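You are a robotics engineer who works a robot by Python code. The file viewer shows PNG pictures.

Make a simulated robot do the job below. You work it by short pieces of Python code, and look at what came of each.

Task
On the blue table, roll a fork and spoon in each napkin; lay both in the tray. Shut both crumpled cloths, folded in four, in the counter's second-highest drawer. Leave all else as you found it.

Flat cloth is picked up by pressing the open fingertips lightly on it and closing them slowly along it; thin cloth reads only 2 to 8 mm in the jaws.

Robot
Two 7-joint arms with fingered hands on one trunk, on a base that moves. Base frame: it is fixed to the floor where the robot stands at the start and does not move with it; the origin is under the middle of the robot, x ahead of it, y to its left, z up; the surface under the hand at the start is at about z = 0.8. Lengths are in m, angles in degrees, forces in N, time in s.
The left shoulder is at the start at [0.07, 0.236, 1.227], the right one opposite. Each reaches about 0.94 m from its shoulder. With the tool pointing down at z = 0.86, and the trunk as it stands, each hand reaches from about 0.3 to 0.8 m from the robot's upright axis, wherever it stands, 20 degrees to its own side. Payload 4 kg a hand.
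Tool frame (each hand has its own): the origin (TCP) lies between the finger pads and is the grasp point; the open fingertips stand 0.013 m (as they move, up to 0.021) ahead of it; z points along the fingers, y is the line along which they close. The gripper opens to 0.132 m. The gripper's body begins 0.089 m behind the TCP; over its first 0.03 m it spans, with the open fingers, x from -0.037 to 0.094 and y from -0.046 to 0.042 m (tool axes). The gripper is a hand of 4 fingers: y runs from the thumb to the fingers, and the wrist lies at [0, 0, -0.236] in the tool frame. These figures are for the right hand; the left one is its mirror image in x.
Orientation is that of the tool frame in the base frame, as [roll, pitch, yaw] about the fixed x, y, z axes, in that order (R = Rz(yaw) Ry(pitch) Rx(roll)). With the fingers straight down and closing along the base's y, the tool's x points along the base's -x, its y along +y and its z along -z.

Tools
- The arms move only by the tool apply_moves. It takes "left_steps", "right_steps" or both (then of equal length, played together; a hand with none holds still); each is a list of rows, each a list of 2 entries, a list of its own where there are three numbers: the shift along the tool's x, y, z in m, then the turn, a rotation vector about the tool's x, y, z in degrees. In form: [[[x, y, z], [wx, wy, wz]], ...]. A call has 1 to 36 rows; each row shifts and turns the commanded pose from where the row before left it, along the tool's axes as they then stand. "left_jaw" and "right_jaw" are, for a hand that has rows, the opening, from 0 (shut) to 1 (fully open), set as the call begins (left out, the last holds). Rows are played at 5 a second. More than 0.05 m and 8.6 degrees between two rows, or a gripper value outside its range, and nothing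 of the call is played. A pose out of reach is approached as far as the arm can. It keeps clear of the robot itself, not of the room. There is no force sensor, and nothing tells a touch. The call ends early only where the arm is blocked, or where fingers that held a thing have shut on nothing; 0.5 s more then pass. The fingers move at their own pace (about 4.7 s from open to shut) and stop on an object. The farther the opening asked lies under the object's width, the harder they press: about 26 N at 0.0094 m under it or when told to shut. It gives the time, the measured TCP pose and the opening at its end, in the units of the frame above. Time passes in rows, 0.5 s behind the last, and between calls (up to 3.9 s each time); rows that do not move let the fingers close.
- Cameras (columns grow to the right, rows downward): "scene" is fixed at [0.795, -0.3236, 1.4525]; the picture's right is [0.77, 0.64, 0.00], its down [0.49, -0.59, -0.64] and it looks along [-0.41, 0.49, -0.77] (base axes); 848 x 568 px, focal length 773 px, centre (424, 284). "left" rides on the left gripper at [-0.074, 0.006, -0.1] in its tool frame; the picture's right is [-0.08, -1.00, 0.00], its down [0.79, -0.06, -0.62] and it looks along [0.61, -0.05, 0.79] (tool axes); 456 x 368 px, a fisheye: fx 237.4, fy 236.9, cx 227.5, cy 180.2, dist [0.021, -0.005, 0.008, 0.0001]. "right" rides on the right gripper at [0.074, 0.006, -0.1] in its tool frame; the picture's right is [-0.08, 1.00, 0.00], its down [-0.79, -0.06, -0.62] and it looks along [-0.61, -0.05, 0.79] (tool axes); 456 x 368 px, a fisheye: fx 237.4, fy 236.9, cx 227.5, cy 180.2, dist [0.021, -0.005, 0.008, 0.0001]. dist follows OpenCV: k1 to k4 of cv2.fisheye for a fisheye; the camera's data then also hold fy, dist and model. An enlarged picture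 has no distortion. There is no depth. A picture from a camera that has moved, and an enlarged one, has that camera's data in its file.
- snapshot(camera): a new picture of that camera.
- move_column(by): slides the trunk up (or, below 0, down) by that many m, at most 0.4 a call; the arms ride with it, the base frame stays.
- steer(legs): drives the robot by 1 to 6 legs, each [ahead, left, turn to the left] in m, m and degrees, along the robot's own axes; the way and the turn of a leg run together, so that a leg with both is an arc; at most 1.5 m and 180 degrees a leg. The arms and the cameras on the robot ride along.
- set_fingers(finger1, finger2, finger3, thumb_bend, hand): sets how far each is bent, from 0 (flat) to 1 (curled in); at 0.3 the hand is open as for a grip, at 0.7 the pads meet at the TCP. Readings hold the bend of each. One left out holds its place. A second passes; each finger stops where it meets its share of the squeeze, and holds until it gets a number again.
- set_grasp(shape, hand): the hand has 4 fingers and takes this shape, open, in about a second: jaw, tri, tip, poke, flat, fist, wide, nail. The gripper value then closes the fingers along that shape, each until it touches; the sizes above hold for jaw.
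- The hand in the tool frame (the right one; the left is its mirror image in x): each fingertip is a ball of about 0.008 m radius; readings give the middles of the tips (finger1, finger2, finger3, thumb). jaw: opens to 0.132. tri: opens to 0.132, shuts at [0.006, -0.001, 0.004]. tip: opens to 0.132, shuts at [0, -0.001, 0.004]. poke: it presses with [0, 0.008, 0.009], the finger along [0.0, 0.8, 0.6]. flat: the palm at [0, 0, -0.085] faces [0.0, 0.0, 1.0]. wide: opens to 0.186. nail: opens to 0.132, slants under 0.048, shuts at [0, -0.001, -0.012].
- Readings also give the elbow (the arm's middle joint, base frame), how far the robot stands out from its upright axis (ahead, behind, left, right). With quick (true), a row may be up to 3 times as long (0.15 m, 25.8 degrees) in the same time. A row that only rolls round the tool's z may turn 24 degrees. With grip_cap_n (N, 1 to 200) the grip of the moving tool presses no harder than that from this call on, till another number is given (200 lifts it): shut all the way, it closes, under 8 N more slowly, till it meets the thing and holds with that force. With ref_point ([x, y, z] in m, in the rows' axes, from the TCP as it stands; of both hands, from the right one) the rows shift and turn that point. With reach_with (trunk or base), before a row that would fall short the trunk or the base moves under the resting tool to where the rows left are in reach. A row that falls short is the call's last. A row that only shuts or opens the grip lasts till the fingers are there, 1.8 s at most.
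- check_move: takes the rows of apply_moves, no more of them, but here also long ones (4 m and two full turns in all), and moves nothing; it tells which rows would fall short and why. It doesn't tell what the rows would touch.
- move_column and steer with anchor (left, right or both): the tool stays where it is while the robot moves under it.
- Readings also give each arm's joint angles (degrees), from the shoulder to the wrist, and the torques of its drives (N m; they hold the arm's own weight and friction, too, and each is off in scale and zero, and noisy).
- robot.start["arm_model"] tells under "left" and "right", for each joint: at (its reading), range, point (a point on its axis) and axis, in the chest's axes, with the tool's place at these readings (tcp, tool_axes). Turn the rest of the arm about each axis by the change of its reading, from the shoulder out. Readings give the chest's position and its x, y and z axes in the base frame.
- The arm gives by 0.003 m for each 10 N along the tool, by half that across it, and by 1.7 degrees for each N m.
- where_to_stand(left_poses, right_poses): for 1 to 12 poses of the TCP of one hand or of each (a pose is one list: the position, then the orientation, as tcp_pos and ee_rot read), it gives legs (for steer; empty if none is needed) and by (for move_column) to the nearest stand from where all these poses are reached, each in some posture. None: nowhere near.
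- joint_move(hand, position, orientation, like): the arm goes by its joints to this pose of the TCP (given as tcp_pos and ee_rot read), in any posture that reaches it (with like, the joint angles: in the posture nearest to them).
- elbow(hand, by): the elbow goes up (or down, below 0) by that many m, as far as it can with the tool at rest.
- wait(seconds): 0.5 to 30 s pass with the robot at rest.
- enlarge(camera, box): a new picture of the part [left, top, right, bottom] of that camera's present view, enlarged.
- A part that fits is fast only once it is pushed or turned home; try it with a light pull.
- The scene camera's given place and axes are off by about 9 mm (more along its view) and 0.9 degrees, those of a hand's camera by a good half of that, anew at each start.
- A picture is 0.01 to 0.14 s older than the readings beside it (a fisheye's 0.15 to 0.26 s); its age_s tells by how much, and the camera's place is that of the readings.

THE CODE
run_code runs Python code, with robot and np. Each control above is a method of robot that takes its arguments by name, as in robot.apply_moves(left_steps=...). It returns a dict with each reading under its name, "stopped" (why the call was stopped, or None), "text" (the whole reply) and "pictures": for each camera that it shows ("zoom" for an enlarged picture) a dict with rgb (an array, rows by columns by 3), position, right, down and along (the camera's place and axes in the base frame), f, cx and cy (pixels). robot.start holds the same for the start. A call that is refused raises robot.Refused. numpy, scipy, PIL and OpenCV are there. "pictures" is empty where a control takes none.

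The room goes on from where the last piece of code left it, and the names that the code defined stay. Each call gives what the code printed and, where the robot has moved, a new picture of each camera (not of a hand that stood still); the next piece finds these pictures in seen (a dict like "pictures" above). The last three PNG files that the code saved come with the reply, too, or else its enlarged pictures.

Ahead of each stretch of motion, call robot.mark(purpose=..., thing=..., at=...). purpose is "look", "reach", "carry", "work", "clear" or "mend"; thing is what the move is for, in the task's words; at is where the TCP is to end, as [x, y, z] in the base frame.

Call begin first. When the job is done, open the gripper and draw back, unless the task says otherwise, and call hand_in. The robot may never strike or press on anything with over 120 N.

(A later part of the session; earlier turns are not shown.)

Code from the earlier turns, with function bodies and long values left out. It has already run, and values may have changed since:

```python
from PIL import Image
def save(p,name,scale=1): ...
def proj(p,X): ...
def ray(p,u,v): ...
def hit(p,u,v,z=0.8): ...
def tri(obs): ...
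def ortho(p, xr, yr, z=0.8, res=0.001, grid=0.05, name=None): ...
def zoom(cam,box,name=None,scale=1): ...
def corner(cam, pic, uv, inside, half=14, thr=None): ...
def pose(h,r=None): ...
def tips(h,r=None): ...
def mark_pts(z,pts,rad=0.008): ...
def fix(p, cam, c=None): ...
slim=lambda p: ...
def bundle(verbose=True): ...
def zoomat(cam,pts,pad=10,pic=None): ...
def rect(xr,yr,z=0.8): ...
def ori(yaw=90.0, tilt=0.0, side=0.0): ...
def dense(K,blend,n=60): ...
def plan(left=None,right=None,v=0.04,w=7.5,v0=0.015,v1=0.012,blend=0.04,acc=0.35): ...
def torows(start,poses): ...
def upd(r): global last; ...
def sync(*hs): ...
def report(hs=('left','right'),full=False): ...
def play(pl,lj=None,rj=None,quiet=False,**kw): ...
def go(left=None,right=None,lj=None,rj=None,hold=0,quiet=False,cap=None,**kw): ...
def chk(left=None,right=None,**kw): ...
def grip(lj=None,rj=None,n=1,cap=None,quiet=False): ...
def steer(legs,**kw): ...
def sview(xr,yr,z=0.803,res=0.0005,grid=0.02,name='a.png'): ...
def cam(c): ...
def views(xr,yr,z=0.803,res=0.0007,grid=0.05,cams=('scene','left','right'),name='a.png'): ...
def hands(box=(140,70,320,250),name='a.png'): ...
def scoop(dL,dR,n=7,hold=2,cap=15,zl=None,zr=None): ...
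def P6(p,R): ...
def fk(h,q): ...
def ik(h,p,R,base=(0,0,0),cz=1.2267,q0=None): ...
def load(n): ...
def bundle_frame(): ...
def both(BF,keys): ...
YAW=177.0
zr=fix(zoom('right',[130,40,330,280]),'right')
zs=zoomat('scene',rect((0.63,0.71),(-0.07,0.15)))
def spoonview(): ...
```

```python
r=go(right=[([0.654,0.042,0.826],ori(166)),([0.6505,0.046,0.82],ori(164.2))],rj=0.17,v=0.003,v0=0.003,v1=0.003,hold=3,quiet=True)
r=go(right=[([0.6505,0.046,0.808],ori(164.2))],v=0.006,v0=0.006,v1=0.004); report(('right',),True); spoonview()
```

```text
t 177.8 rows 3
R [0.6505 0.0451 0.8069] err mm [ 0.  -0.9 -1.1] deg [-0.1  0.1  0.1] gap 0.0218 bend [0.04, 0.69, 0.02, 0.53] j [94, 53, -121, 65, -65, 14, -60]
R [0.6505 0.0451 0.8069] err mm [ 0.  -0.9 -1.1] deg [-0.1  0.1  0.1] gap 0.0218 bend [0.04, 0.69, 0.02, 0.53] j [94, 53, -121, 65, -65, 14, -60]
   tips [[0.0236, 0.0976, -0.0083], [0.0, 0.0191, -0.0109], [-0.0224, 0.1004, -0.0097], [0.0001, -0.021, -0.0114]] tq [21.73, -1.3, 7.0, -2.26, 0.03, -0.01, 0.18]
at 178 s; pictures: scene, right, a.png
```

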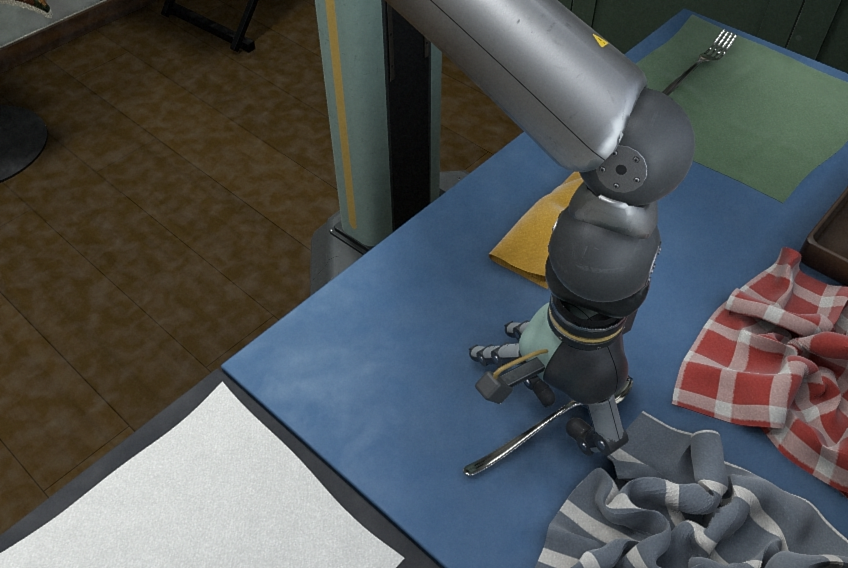

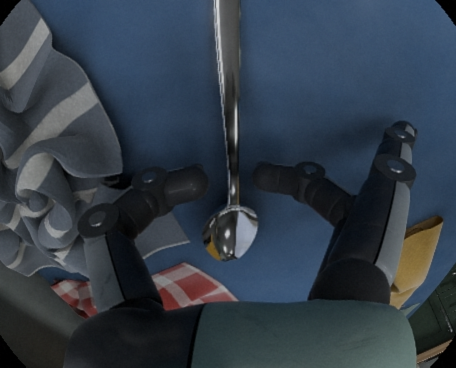

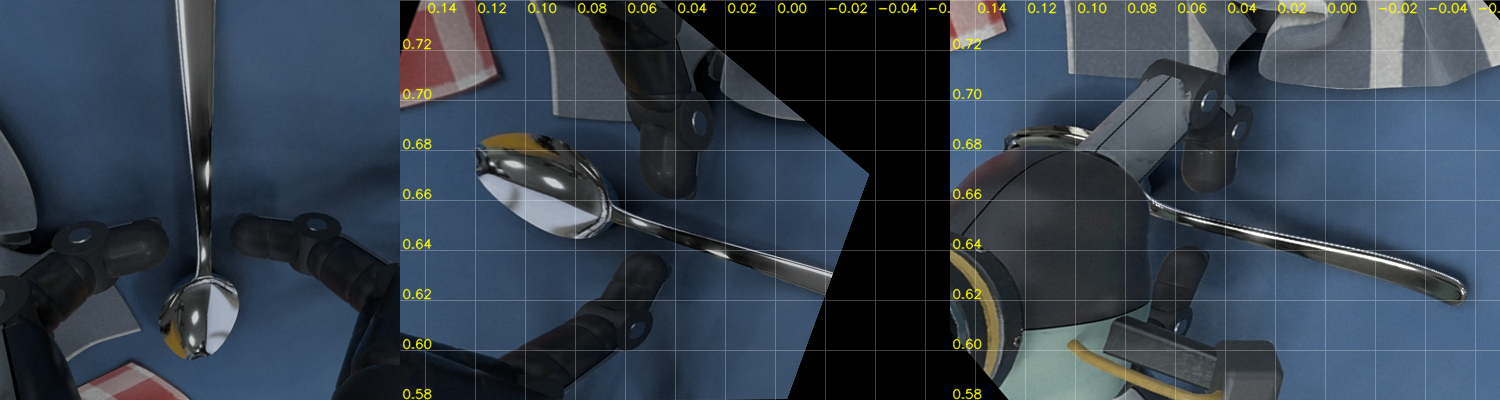

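```python
pl={'right':[(np.array([0.6495,0.046,0.8082]),ori(164.2))]*7}
play(pl,rj=0,grip_cap_n=9); a=zoom('right',[150,100,310,260])['rgb']
robot.mark(purpose='carry',thing='spoon',at=[0.484,0.645,0.818])
r=go(right=[([0.648,0.046,0.845],ori(164.2))],v=0.008,v0=0.006,v1=0.008)
Image.fromarray(np.hstack([a,zoom('right',[150,100,310,260])['rgb']])).save('a.png')
```

```text
t 179.7 rows 7
R [0.6506 0.0451 0.8071] err mm [ 1.1 -0.9 -1.1] deg [-0.1  0.1  0.1] gap 0.0016 bend [0.12, 0.75, 0.13, 0.9] j [94, 53, -121, 65, -65, 14, -60]
t 181.2 rows 5
R [0.6481 0.0448 0.8443] err mm [ 0.1 -1.2 -0.7] deg [-0.1  0.1  0.1] gap 0.0013 bend [0.19, 0.75, 0.25, 0.9] j [98, 55, -120, 68, -70, 13, -60]
at 181 s; pictures: scene, right, a.png
```

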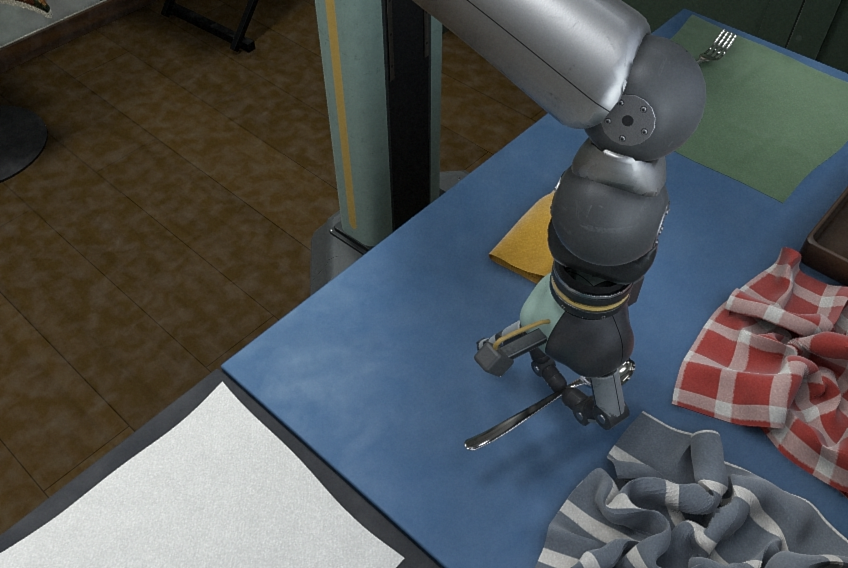

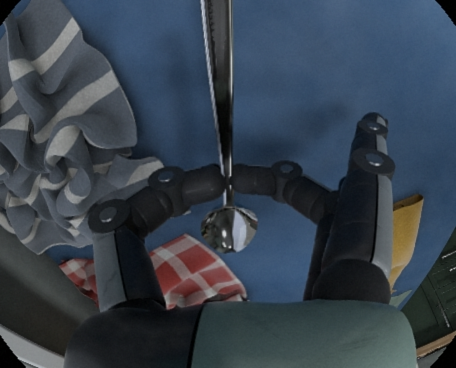

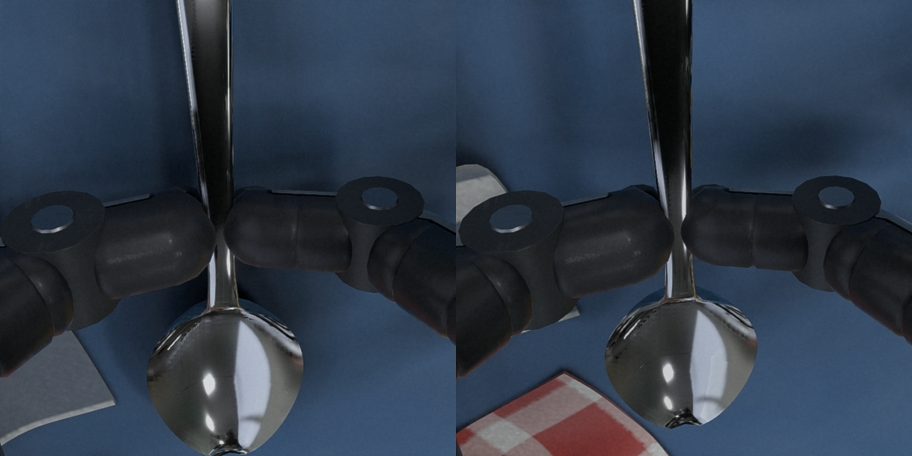

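```python
r=go(right=[([0.64,0.07,0.89],ori(166)),([0.49,0.62,0.885],ori(YAW,-6)),([0.484,0.646,0.845],ori(YAW,-6))],v=0.035,v0=0.008,v1=0.006,blend=0.05,acc=0.25)
zl=zoomat('left',rect((0.45,0.53),(0.54,0.76)),8); zs=zoomat('scene',rect((0.45,0.53),(0.54,0.76)),15); zr=fix(zoom('right',[150,20,330,300]),'right')
Image.fromarray(np.hstack([ortho(z,(0.42,0.56),(0.5,0.78),z=0.81,res=0.0005,grid=0.02) for z in (zs,zl,zr)])).save('a.png')
```

```text
t 187.6 rows 26
R [0.484  0.6453 0.8453] err mm [ 0.  -0.7  0.3] deg [ 0.1 -0.2  0.1] gap 0.0016 bend [0.19, 0.75, 0.25, 0.89] j [96, -5, -109, 93, -69, 10, 11]
at 188 s; pictures: scene, right, a.png
```

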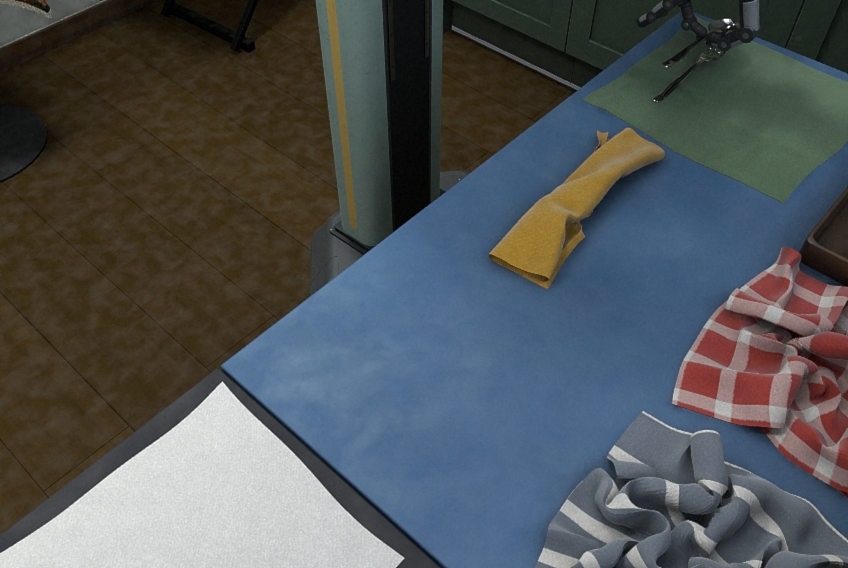

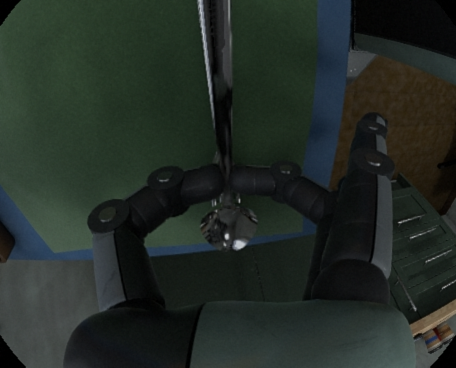

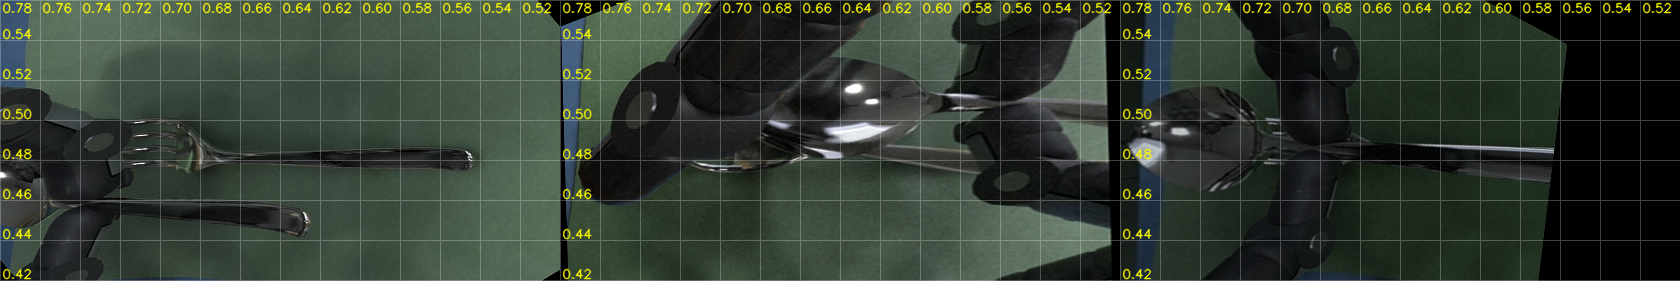

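```python
go(right=[([0.483,0.646,0.8175],ori(YAW,-6))],v=0.01,v0=0.008,v1=0.004,quiet=True)
robot.mark(purpose='clear',thing='spoon',at=[0.47,0.62,0.87])
grip(rj=0.18,n=4,quiet=True)
go(right=[([0.483,0.646,0.865],ori(YAW,-3)),([0.44,0.56,0.875],ori(YAW))],v=0.025,v0=0.008,v1=0.015,blend=0.025,quiet=True)
robot.mark(purpose='reach',thing='green napkin',at=[0.4135,0.52,0.817])
upd(robot.set_grasp(shape='jaw',hand='right'))
chk(left=[([0.428,0.76,0.85],ori(YAW)),([0.428,0.76,0.82],ori(YAW))],right=[([0.4135,0.52,0.85],ori(YAW)),([0.4135,0.52,0.817],ori(YAW))])
r=go(left=[([0.428,0.76,0.85],ori(YAW))],right=[([0.4135,0.52,0.85],ori(YAW))],rj=0.27,v=0.004,v0=0.004,v1=0.004)
views((0.36,0.56),(0.45,0.82),grid=0.025)
```

```text
5 rows: every row is in reach
left fingertips at the last pose, as now bent (base frame): [[0.403, 0.784, 0.815], [0.402, 0.761, 0.815], [0.401, 0.738, 0.815], [0.456, 0.758, 0.817]]
right fingertips at the last pose, as now bent (base frame): [[0.337, 0.5, 0.812], [0.341, 0.523, 0.811], [0.34, 0.546, 0.812], [0.486, 0.515, 0.812]]
t 197.4 rows 16
L [0.427  0.7586 0.8512] err mm [-1.  -1.4  1.2] deg [-0.1  0.2  0.2] gap 0.0364 bend [0.59, 0.59, 0.59, 0.59] j [102, 47, -119, 138, -70, -9, -5]
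R [0.4133 0.5186 0.8495] err mm [-0.2 -1.4 -0.5] deg [-0.1  0.2  0.1] gap 0.0364 bend [0.6, 0.59, 0.59, 0.59] j [100, 12, -114, 127, -67, -4, 25]
at 197 s; pictures: scene, right, left, a.png
```

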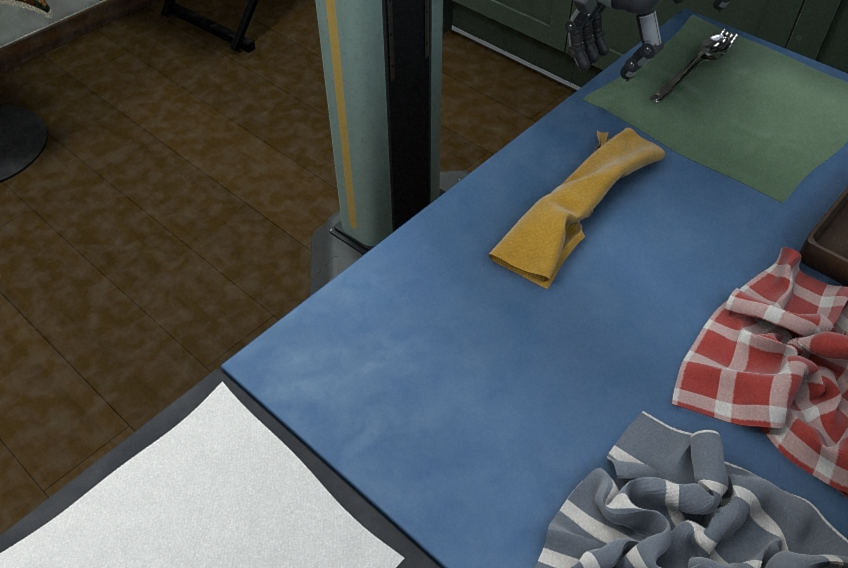

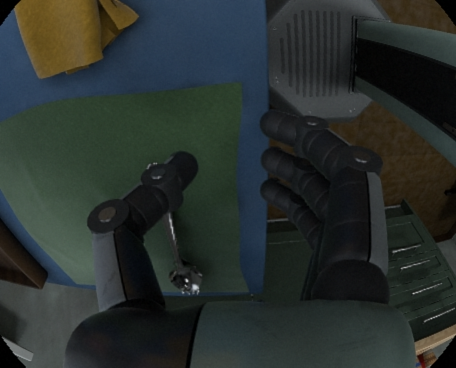

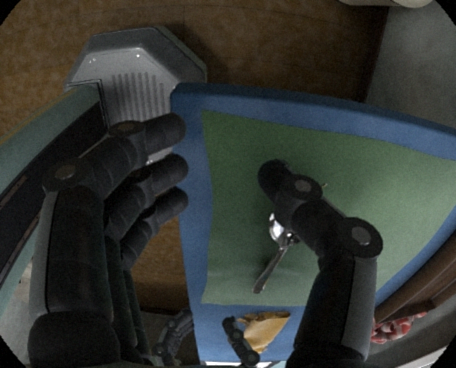

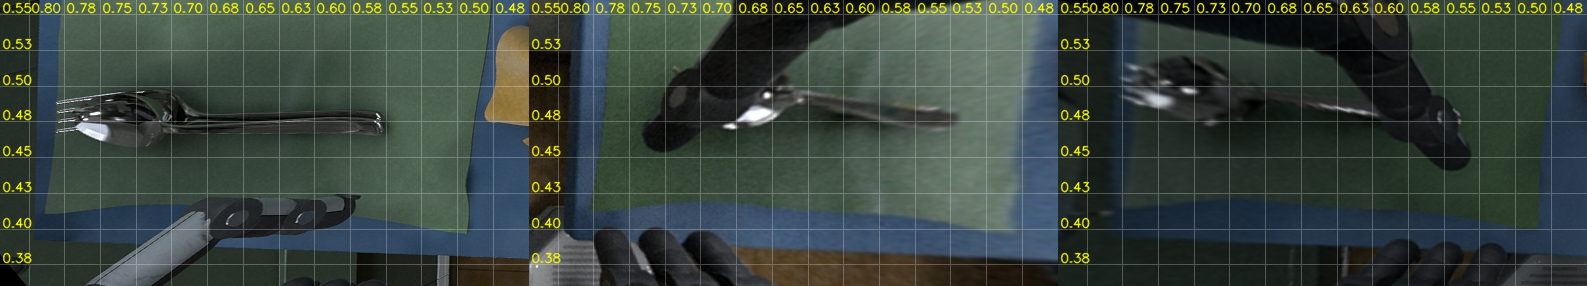

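```python
r=go(left=[([0.428,0.756,0.8185],ori(YAW))],right=[([0.414,0.517,0.8158],ori(YAW))],v=0.012,v0=0.01,v1=0.003)
report(full=True); hands()
```

```text
t 198.8 rows 5
L [0.4272 0.7549 0.8198] err mm [-0.8 -1.1  1.3] deg [-0.1  0.2  0.2] gap 0.0364 bend [0.59, 0.59, 0.59, 0.59] j [98, 45, -122, 134, -67, -14, -7]
R [0.4144 0.5158 0.8164] err mm [ 0.4 -1.2  0.6] deg [-0.1  0.   0.1] gap 0.0364 bend [0.6, 0.59, 0.59, 0.59] j [96, 11, -117, 124, -65, -9, 23]
L [0.4272 0.7549 0.8198] err mm [-0.8 -1.1  1.3] deg [-0.1  0.2  0.2] gap 0.0364 bend [0.59, 0.59, 0.59, 0.59] j [98, 45, -122, 134, -67, -14, -7]
   tips [[-0.0224, 0.0264, 0.005], [-0.0002, 0.0259, 0.0052], [0.0223, 0.026, 0.005], [-0.0002, -0.0276, 0.003]] tq [14.67, -0.93, 7.39, 1.89, -0.06, -0.02, -0.05]
R [0.4144 0.5158 0.8164] err mm [ 0.4 -1.2  0.6] deg [-0.1  0.   0.1] gap 0.0364 bend [0.6, 0.59, 0.59, 0.59] j [96, 11, -117, 124, -65, -9, 23]
   tips [[0.0234, 0.0257, 0.0053], [-0.0005, 0.0268, 0.0052], [-0.0229, 0.0259, 0.0054], [0.0001, -0.0262, 0.0032]] tq [17.13, -1.34, 6.05, 0.55, 0.17, 0.08, 0.18]
at 199 s; pictures: scene, right, left, a.png
```

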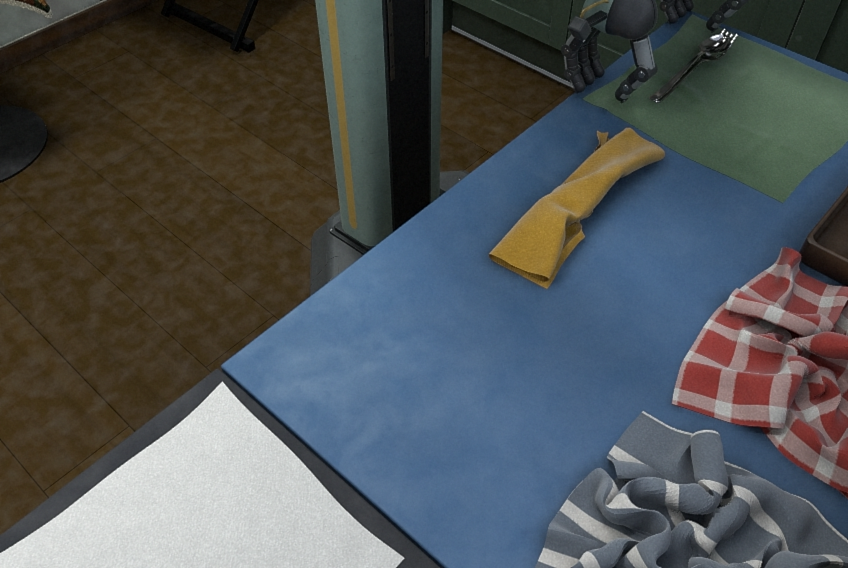

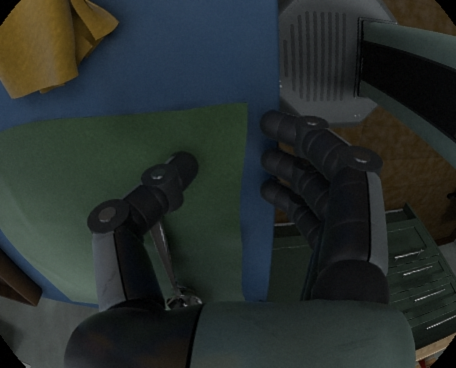

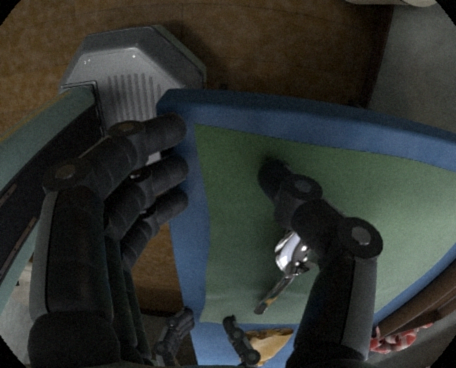

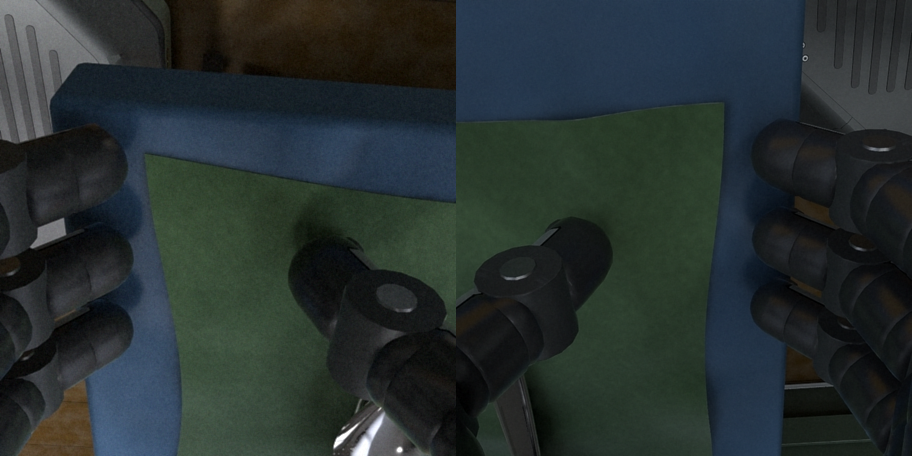

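```python
robot.mark(purpose='work',thing='green napkin',at=[0.426,0.517,0.815])
go(left=[([0.428,0.756,0.8168],ori(YAW))],right=[([0.414,0.517,0.8145],ori(YAW))],v=0.002,v0=0.002,v1=0.002)
scoop([0.012,0,0],[0.012,0,0]); a=np.hstack([zoom(c,(140,70,320,250))['rgb'] for c in ('left','right')]); Image.fromarray(a).save('a.png')
```

```text
t 199.2 rows 1
L [0.4277 0.7548 0.8193] err mm [-0.3 -1.2  2.5] deg [-0.2  0.   0.2] gap 0.0367 bend [0.59, 0.59, 0.59, 0.59] j [98, 45, -122, 134, -67, -14, -8]
R [0.4148 0.5157 0.8161] err mm [ 0.8 -1.3  1.6] deg [-0.1 -0.2  0.1] gap 0.0364 bend [0.6, 0.59, 0.59, 0.59] j [96, 11, -117, 124, -65, -9, 23]
L [0.4379 0.7536 0.82  ] err mm [-2.1 -2.4  3.2] deg [0. 0. 0.] gap 0.0 bend [0.76, 0.7, 0.75, 0.7] j [98, 44, -121, 132, -67, -13, -9]
   tips [[-0.0235, -0.0053, 0.001], [0.0002, 0.0076, 0.0055], [0.0228, -0.0053, 0.0027], [-0.0003, -0.01, 0.0035]] tq [14.19, -0.08, 5.78, -0.33, -0.71, -0.91, -0.03]
R [0.4249 0.5169 0.8168] err mm [-1.1 -0.1  2.3] deg [0.  0.3 0.2] gap 0.0 bend [0.76, 0.7, 0.74, 0.71] j [96, 12, -117, 122, -65, -8, 20]
   tips [[0.0234, -0.0049, 0.0015], [-0.0003, 0.0078, 0.0056], [-0.0234, -0.002, 0.0026], [0.0003, -0.0069, 0.002]] tq [17.9, 0.81, 4.99, -1.03, -0.86, -0.45, 0.16]
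at 203 s; pictures: scene, right, left, a.png
```

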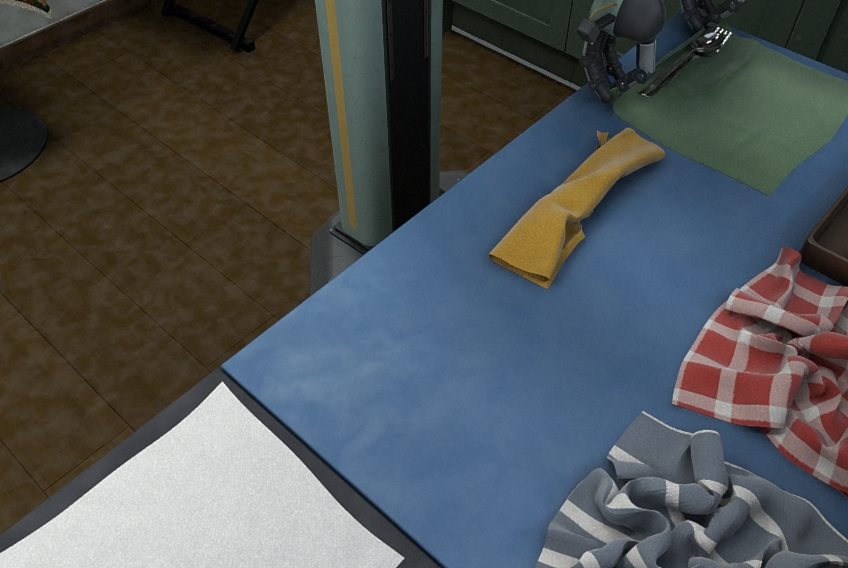

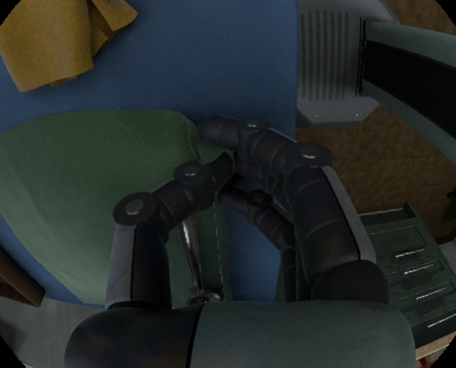

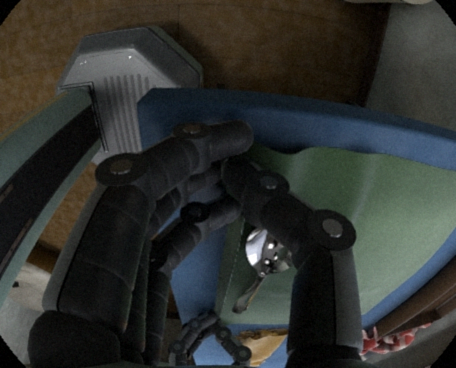

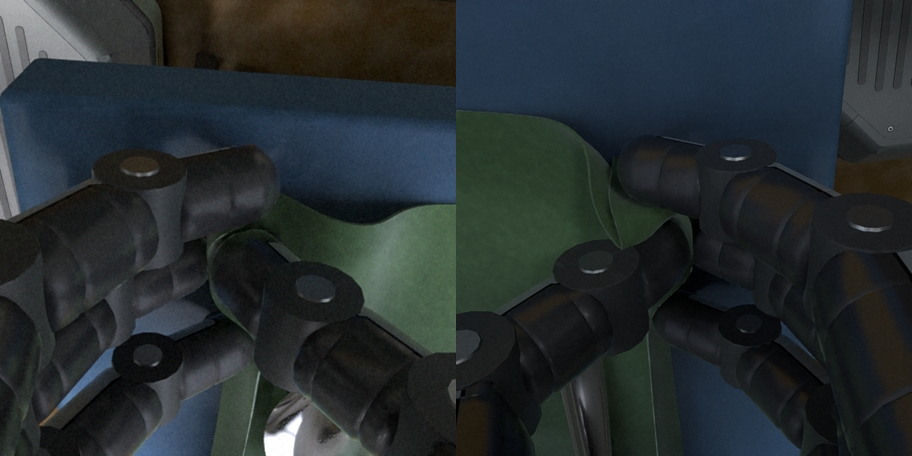

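```python
cL,cR=0.474,0.464
def fl(c,y,dz): return [([c-0.033,y,0.856+dz],ori(YAW,-8)),([c+0.005,y,0.862+dz],ori(YAW,-17)),([c+0.04,y,0.844+dz],ori(YAW,-22)),([c+0.053,y,0.833+dz],ori(YAW,-22))]
r=go(left=fl(cL,0.756,0.004),right=fl(cR,0.517,0),v=0.012,v0=0.006,v1=0.006)
hands((120,40,340,330))
```

```text
t 206.4 rows 13
L [0.5271 0.7542 0.8382] err mm [ 0.1 -1.8  1.2] deg [-0.  -0.1 -0.2] gap 0.0 bend [0.76, 0.69, 0.75, 0.7] j [99, 30, -121, 96, -74, 24, -31]
R [0.5176 0.5164 0.8323] err mm [ 0.6 -0.6 -0.7] deg [0.1 0.2 0.2] gap 0.0 bend [0.76, 0.69, 0.74, 0.71] j [97, 10, -119, 89, -66, 29, -10]
at 206 s; pictures: scene, right, left, a.png
```

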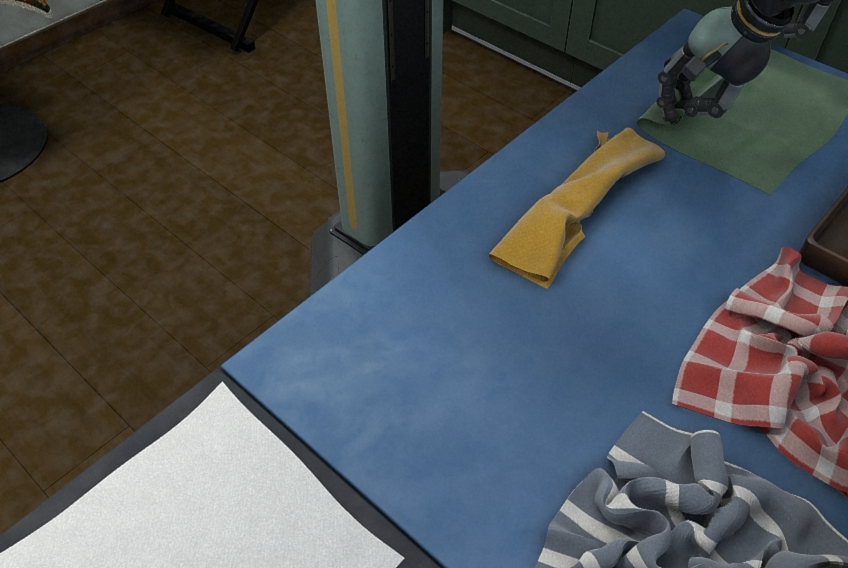

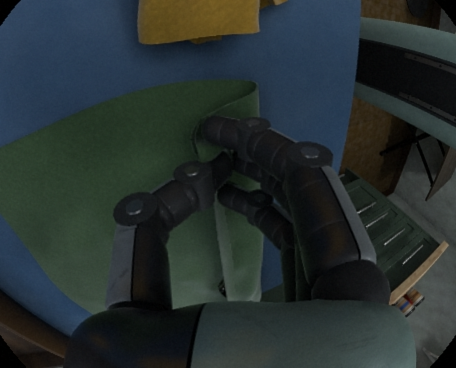

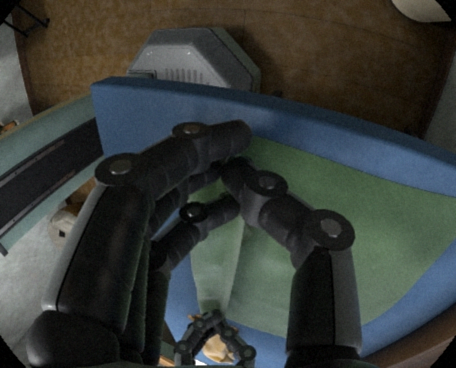

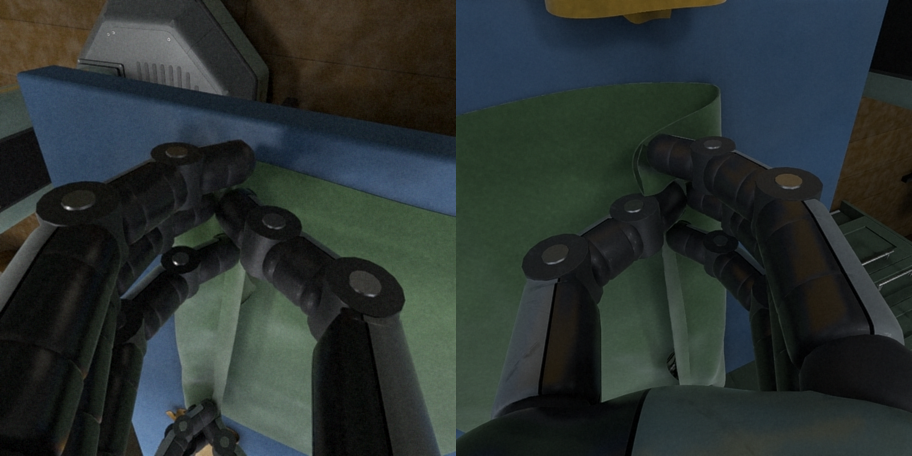

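```python
robot.mark(purpose='clear',thing='green napkin',at=[0.54,0.517,0.87])
grip(0.17,0.17,n=3,quiet=True)
robot.mark(purpose='reach',thing='green napkin',at=[0.65,0.51,0.816])
r=go(left=[([0.542,0.754,0.872],ori(YAW,-12)),([0.66,0.735,0.865],ori(YAW,0))],right=[([0.532,0.517,0.868],ori(YAW,-12)),([0.645,0.51,0.862],ori(YAW,0))],lj=0.43,rj=0.43,v=0.022,v0=0.008,v1=0.008)
views((0.42,0.78),(0.44,0.82),grid=0.025); save(zoomat('scene',rect((0.44,0.56),(0.48,0.78),0.81),15),'b.png')
```

```text
t 210.9 rows 10
L [0.6594 0.7348 0.8662] err mm [-0.6 -0.2  1.2] deg [ 0.1 -0.  -0.3] gap 0.0556 bend [0.53, 0.53, 0.53, 0.53] j [102, 28, -118, 89, -68, 11, -33]
R [0.6457 0.5087 0.861 ] err mm [ 0.7 -1.3 -1. ] deg [-0.  -0.   0.1] gap 0.0554 bend [0.53, 0.53, 0.53, 0.53] j [103, 9, -121, 84, -62, 16, -12]
at 211 s; pictures: scene, right, left, a.png, b.png
```

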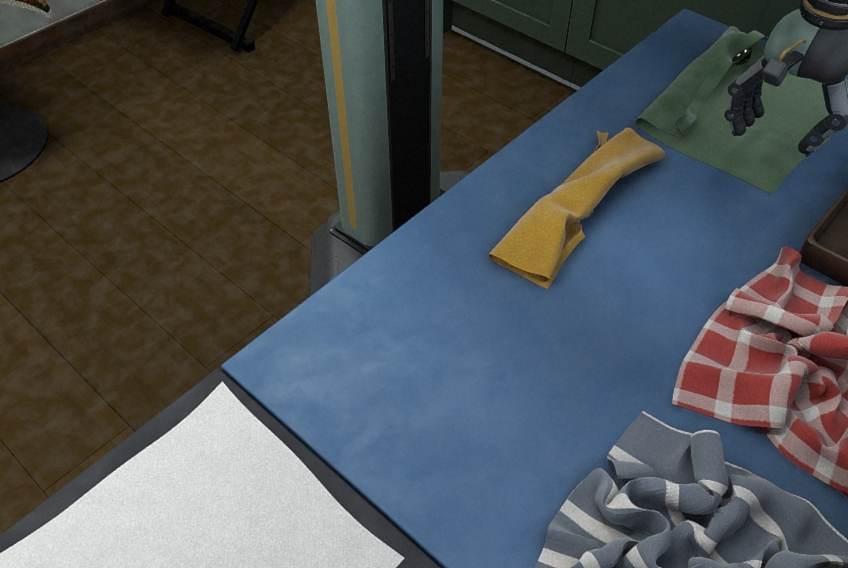

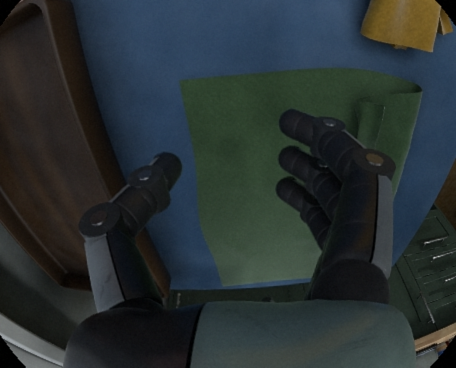

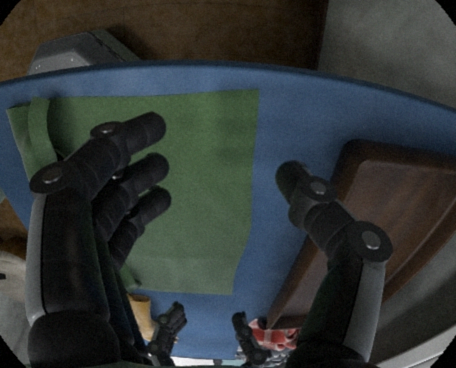

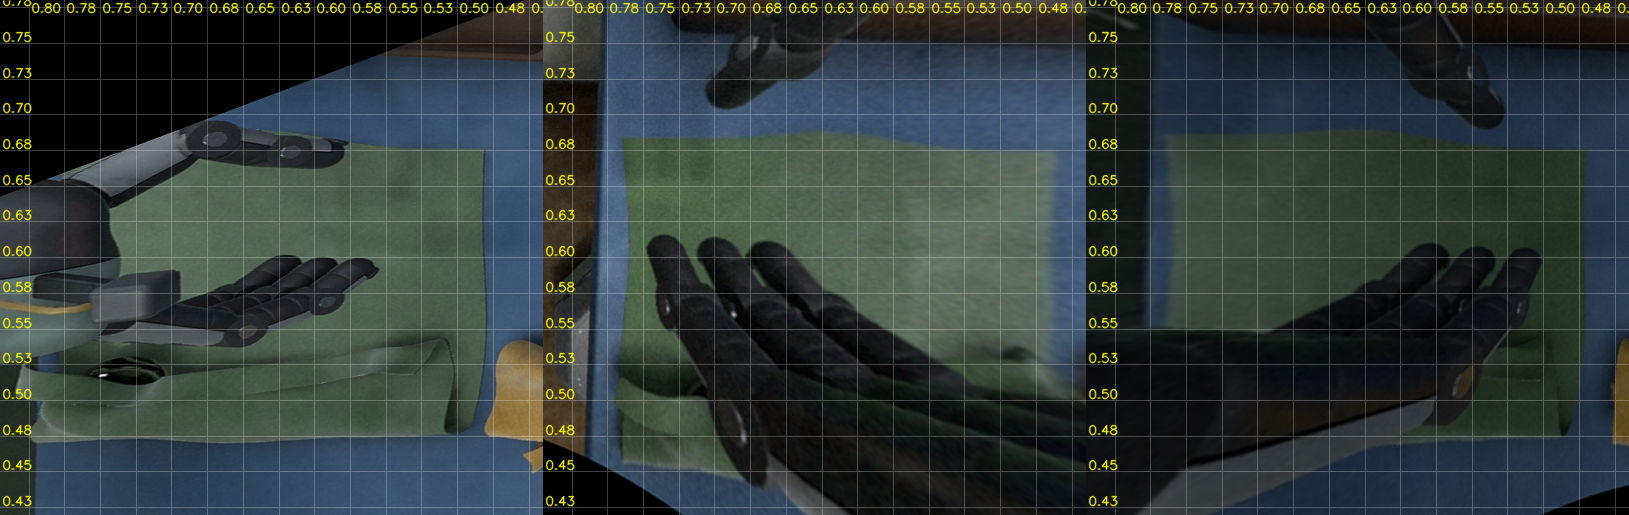

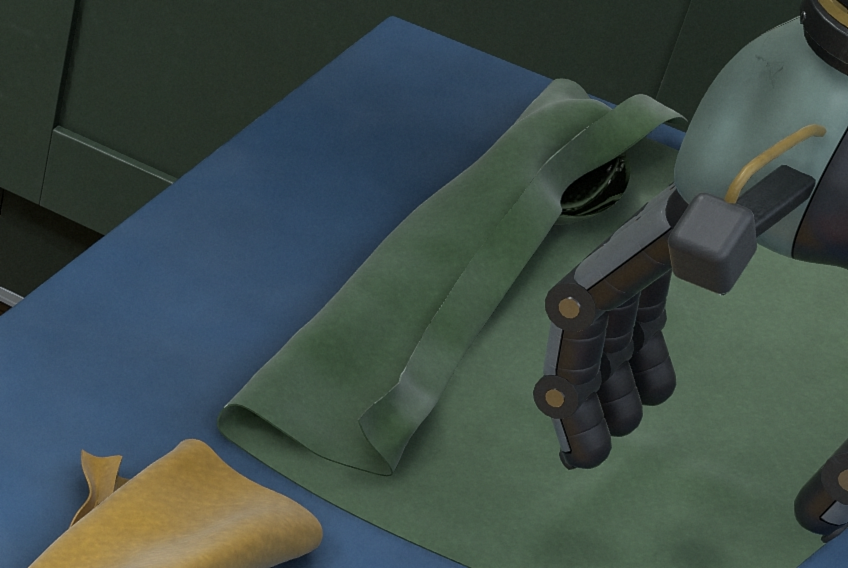

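```python
r=go(left=[([0.652,0.73,0.8183],ori(YAW))],right=[([0.646,0.509,0.8148],ori(YAW))],lj=0.45,rj=0.45,v=0.012,v0=0.01,v1=0.003,cap=7)
robot.mark(purpose='work',thing='green napkin',at=[0.646,0.509,0.815])
grip(0.14,0.14,n=7); hands((140,70,320,250))
```

```text
t 212.6 rows 6
L [0.6509 0.7293 0.8215] err mm [-1.1 -0.7  3.2] deg [ 0.2  0.1 -0.3] gap 0.0585 bend [0.53, 0.52, 0.52, 0.52] j [98, 27, -120, 88, -64, 8, -32]
R [0.6465 0.5081 0.8174] err mm [ 0.5 -0.9  2.6] deg [0.  0.1 0.1] gap 0.0588 bend [0.52, 0.52, 0.52, 0.52] j [98, 7, -123, 80, -60, 13, -14]
t 215.3 rows 7
L [0.6506 0.7289 0.8209] err mm [-1.4 -1.1  2.6] deg [-0.  -0.  -0.3] gap 0.0161 bend [0.67, 0.66, 0.66, 0.65] j [98, 27, -120, 88, -64, 8, -32]
R [0.6463 0.5082 0.817 ] err mm [ 0.3 -0.8  2.2] deg [-0.  -0.   0.2] gap 0.0161 bend [0.67, 0.67, 0.66, 0.65] j [98, 7, -123, 80, -60, 13, -14]
at 215 s; pictures: scene, right, left, a.png
```

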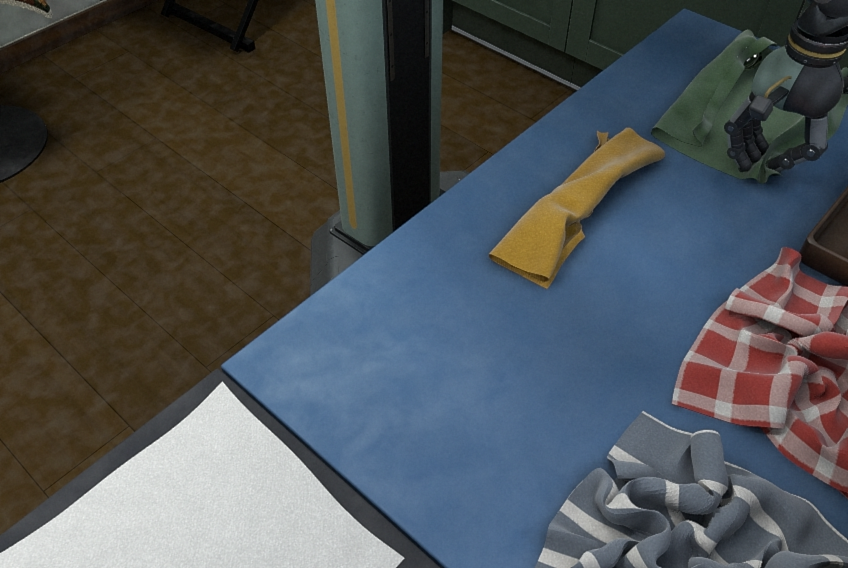

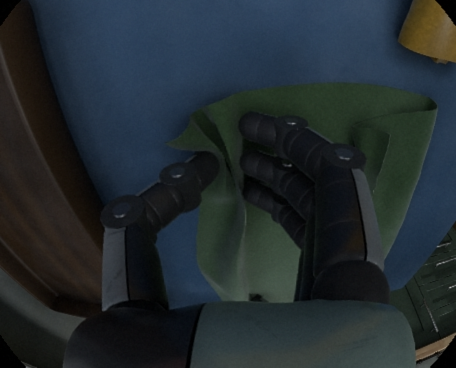

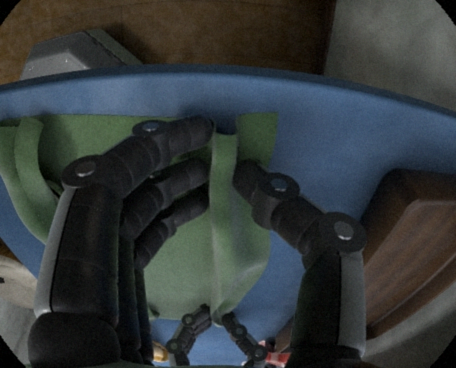

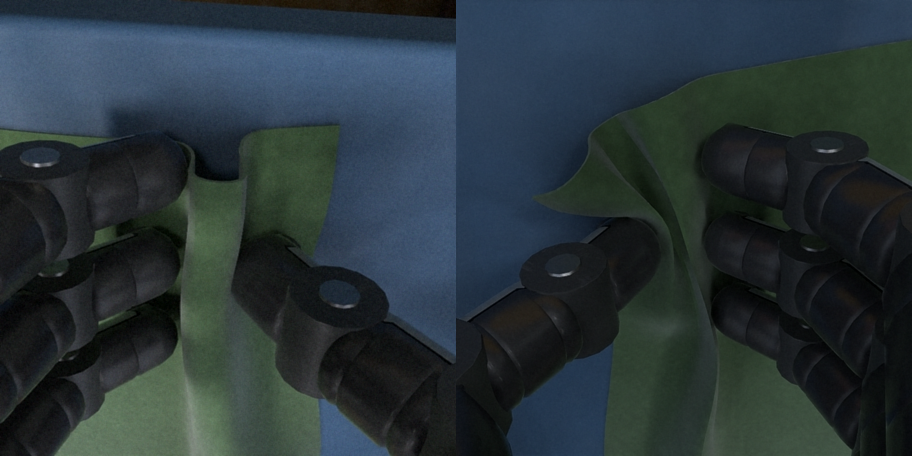

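```python
grip(0,0,n=5,cap=18)
r=go(left=[([0.615,0.73,0.875],ori(YAW,10))],right=[([0.61,0.509,0.872],ori(YAW,10))],v=0.012,v0=0.006,v1=0.012)
views((0.44,0.72),(0.44,0.82),grid=0.025)
```

```text
t 217.0 rows 5
L [0.6515 0.7288 0.8214] err mm [-0.5 -1.2  3.1] deg [-0.  -0.1 -0.3] gap 0.0044 bend [0.73, 0.68, 0.73, 0.71] j [98, 27, -120, 88, -64, 8, -32]
R [0.6473 0.5084 0.8165] err mm [ 1.3 -0.6  1.7] deg [-0.  -0.1  0.2] gap 0.0049 bend [0.73, 0.69, 0.72, 0.69] j [98, 7, -123, 80, -60, 13, -13]
t 219.0 rows 7
L [0.6139 0.7285 0.8769] err mm [-1.1 -1.5  1.9] deg [ 0.2 -0.  -0.1] gap 0.001 bend [0.74, 0.67, 0.73, 0.73] j [104, 36, -117, 110, -65, -5, -21]
R [0.6103 0.5079 0.8716] err mm [ 0.3 -1.1 -0.4] deg [ 0.2 -0.1 -0. ] gap 0.0013 bend [0.75, 0.68, 0.73, 0.72] j [106, 13, -120, 102, -62, 0, 0]
at 219 s; pictures: scene, right, left, a.png
```

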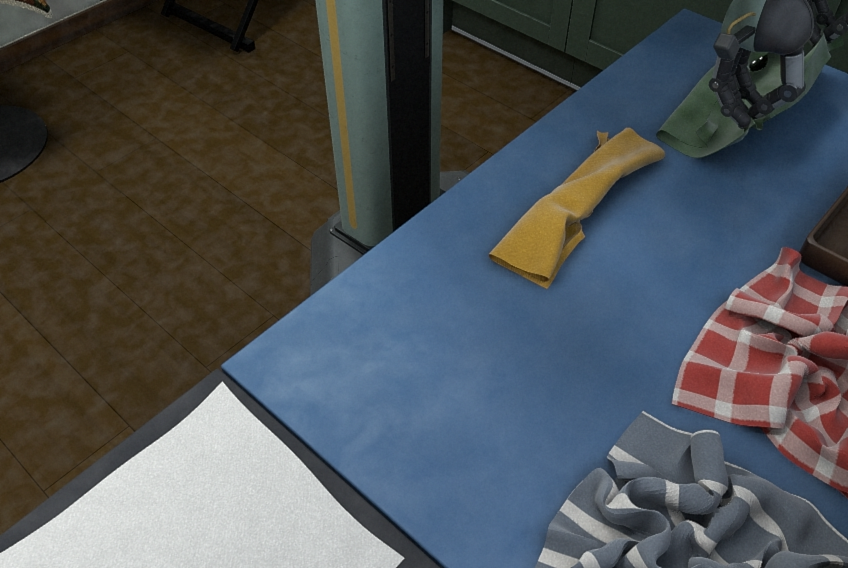

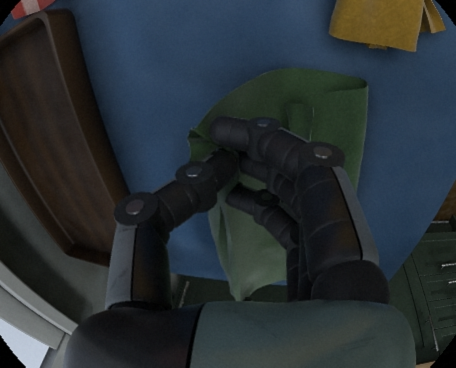

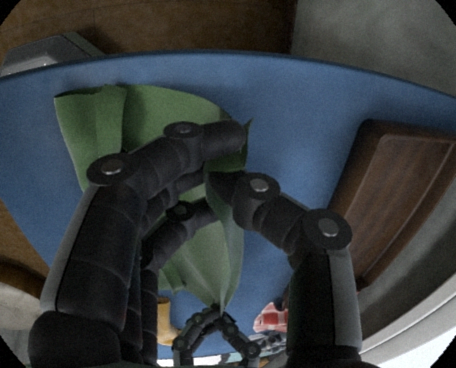

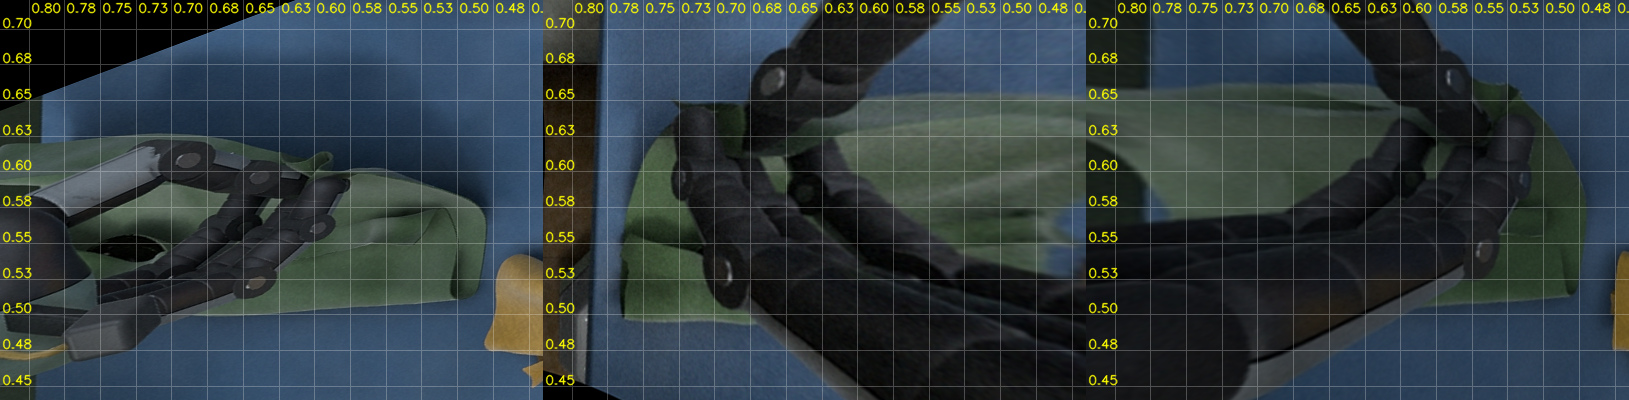

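```python
Y2=180
KL=[([0.575,0.731,0.909],ori(178,13)),([0.527,0.732,0.912],ori(179,17)),([0.484,0.733,0.886],ori(Y2,21)),([0.459,0.734,0.835],ori(Y2,24))]
KR=[([0.58,0.509,0.906],ori(178,13)),([0.535,0.509,0.909],ori(179,17)),([0.493,0.509,0.882],ori(Y2,21)),([0.468,0.509,0.831],ori(Y2,24))]
chk(left=KL,right=KR,v=0.016)
```

```text
13 rows: every row is in reach
left fingertips at the last pose, as now bent (base frame): [[0.459, 0.756, 0.836], [0.449, 0.733, 0.825], [0.457, 0.71, 0.832], [0.46, 0.733, 0.837]]
right fingertips at the last pose, as now bent (base frame): [[0.47, 0.485, 0.83], [0.461, 0.508, 0.82], [0.468, 0.531, 0.827], [0.474, 0.508, 0.831]]
at 219 s; pictures: scene
```

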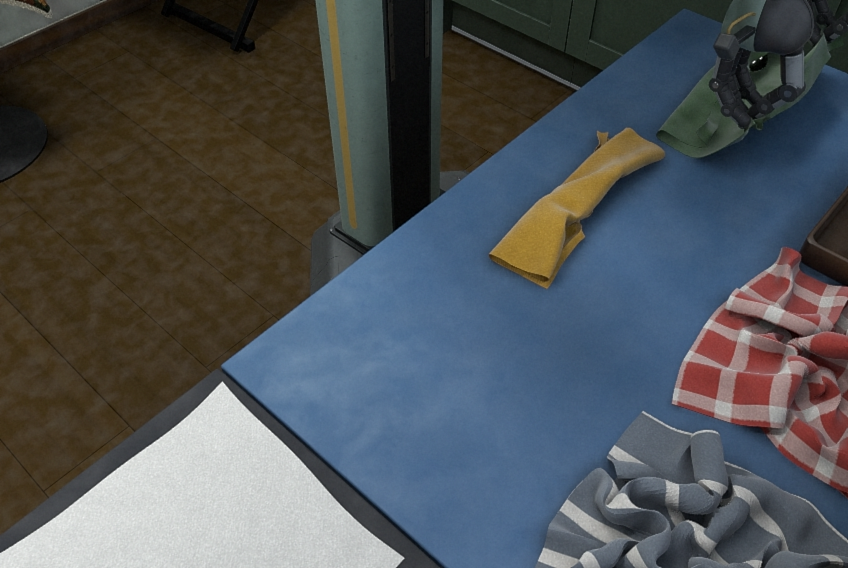

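```python
r=go(left=KL,right=KR,v=0.016,v0=0.01,v1=0.007)
hands((100,40,360,330),'a.png'); save(zoomat('scene',rect((0.43,0.58),(0.47,0.78),0.81),15),'b.png')
```

```text
t 222.8 rows 14
L [0.4584 0.7326 0.8364] err mm [-0.6 -1.4  1.4] deg [-0.  -0.  -0.1] gap 0.001 bend [0.74, 0.67, 0.73, 0.74] j [97, 34, -126, 144, -72, -45, 17]
R [0.4682 0.5096 0.8312] err mm [0.2 0.6 0.2] deg [ 0.2 -0.   0. ] gap 0.0013 bend [0.75, 0.68, 0.73, 0.72] j [102, 1, -124, 130, -70, -32, 38]
at 223 s; pictures: scene, right, left, a.png, b.png
```

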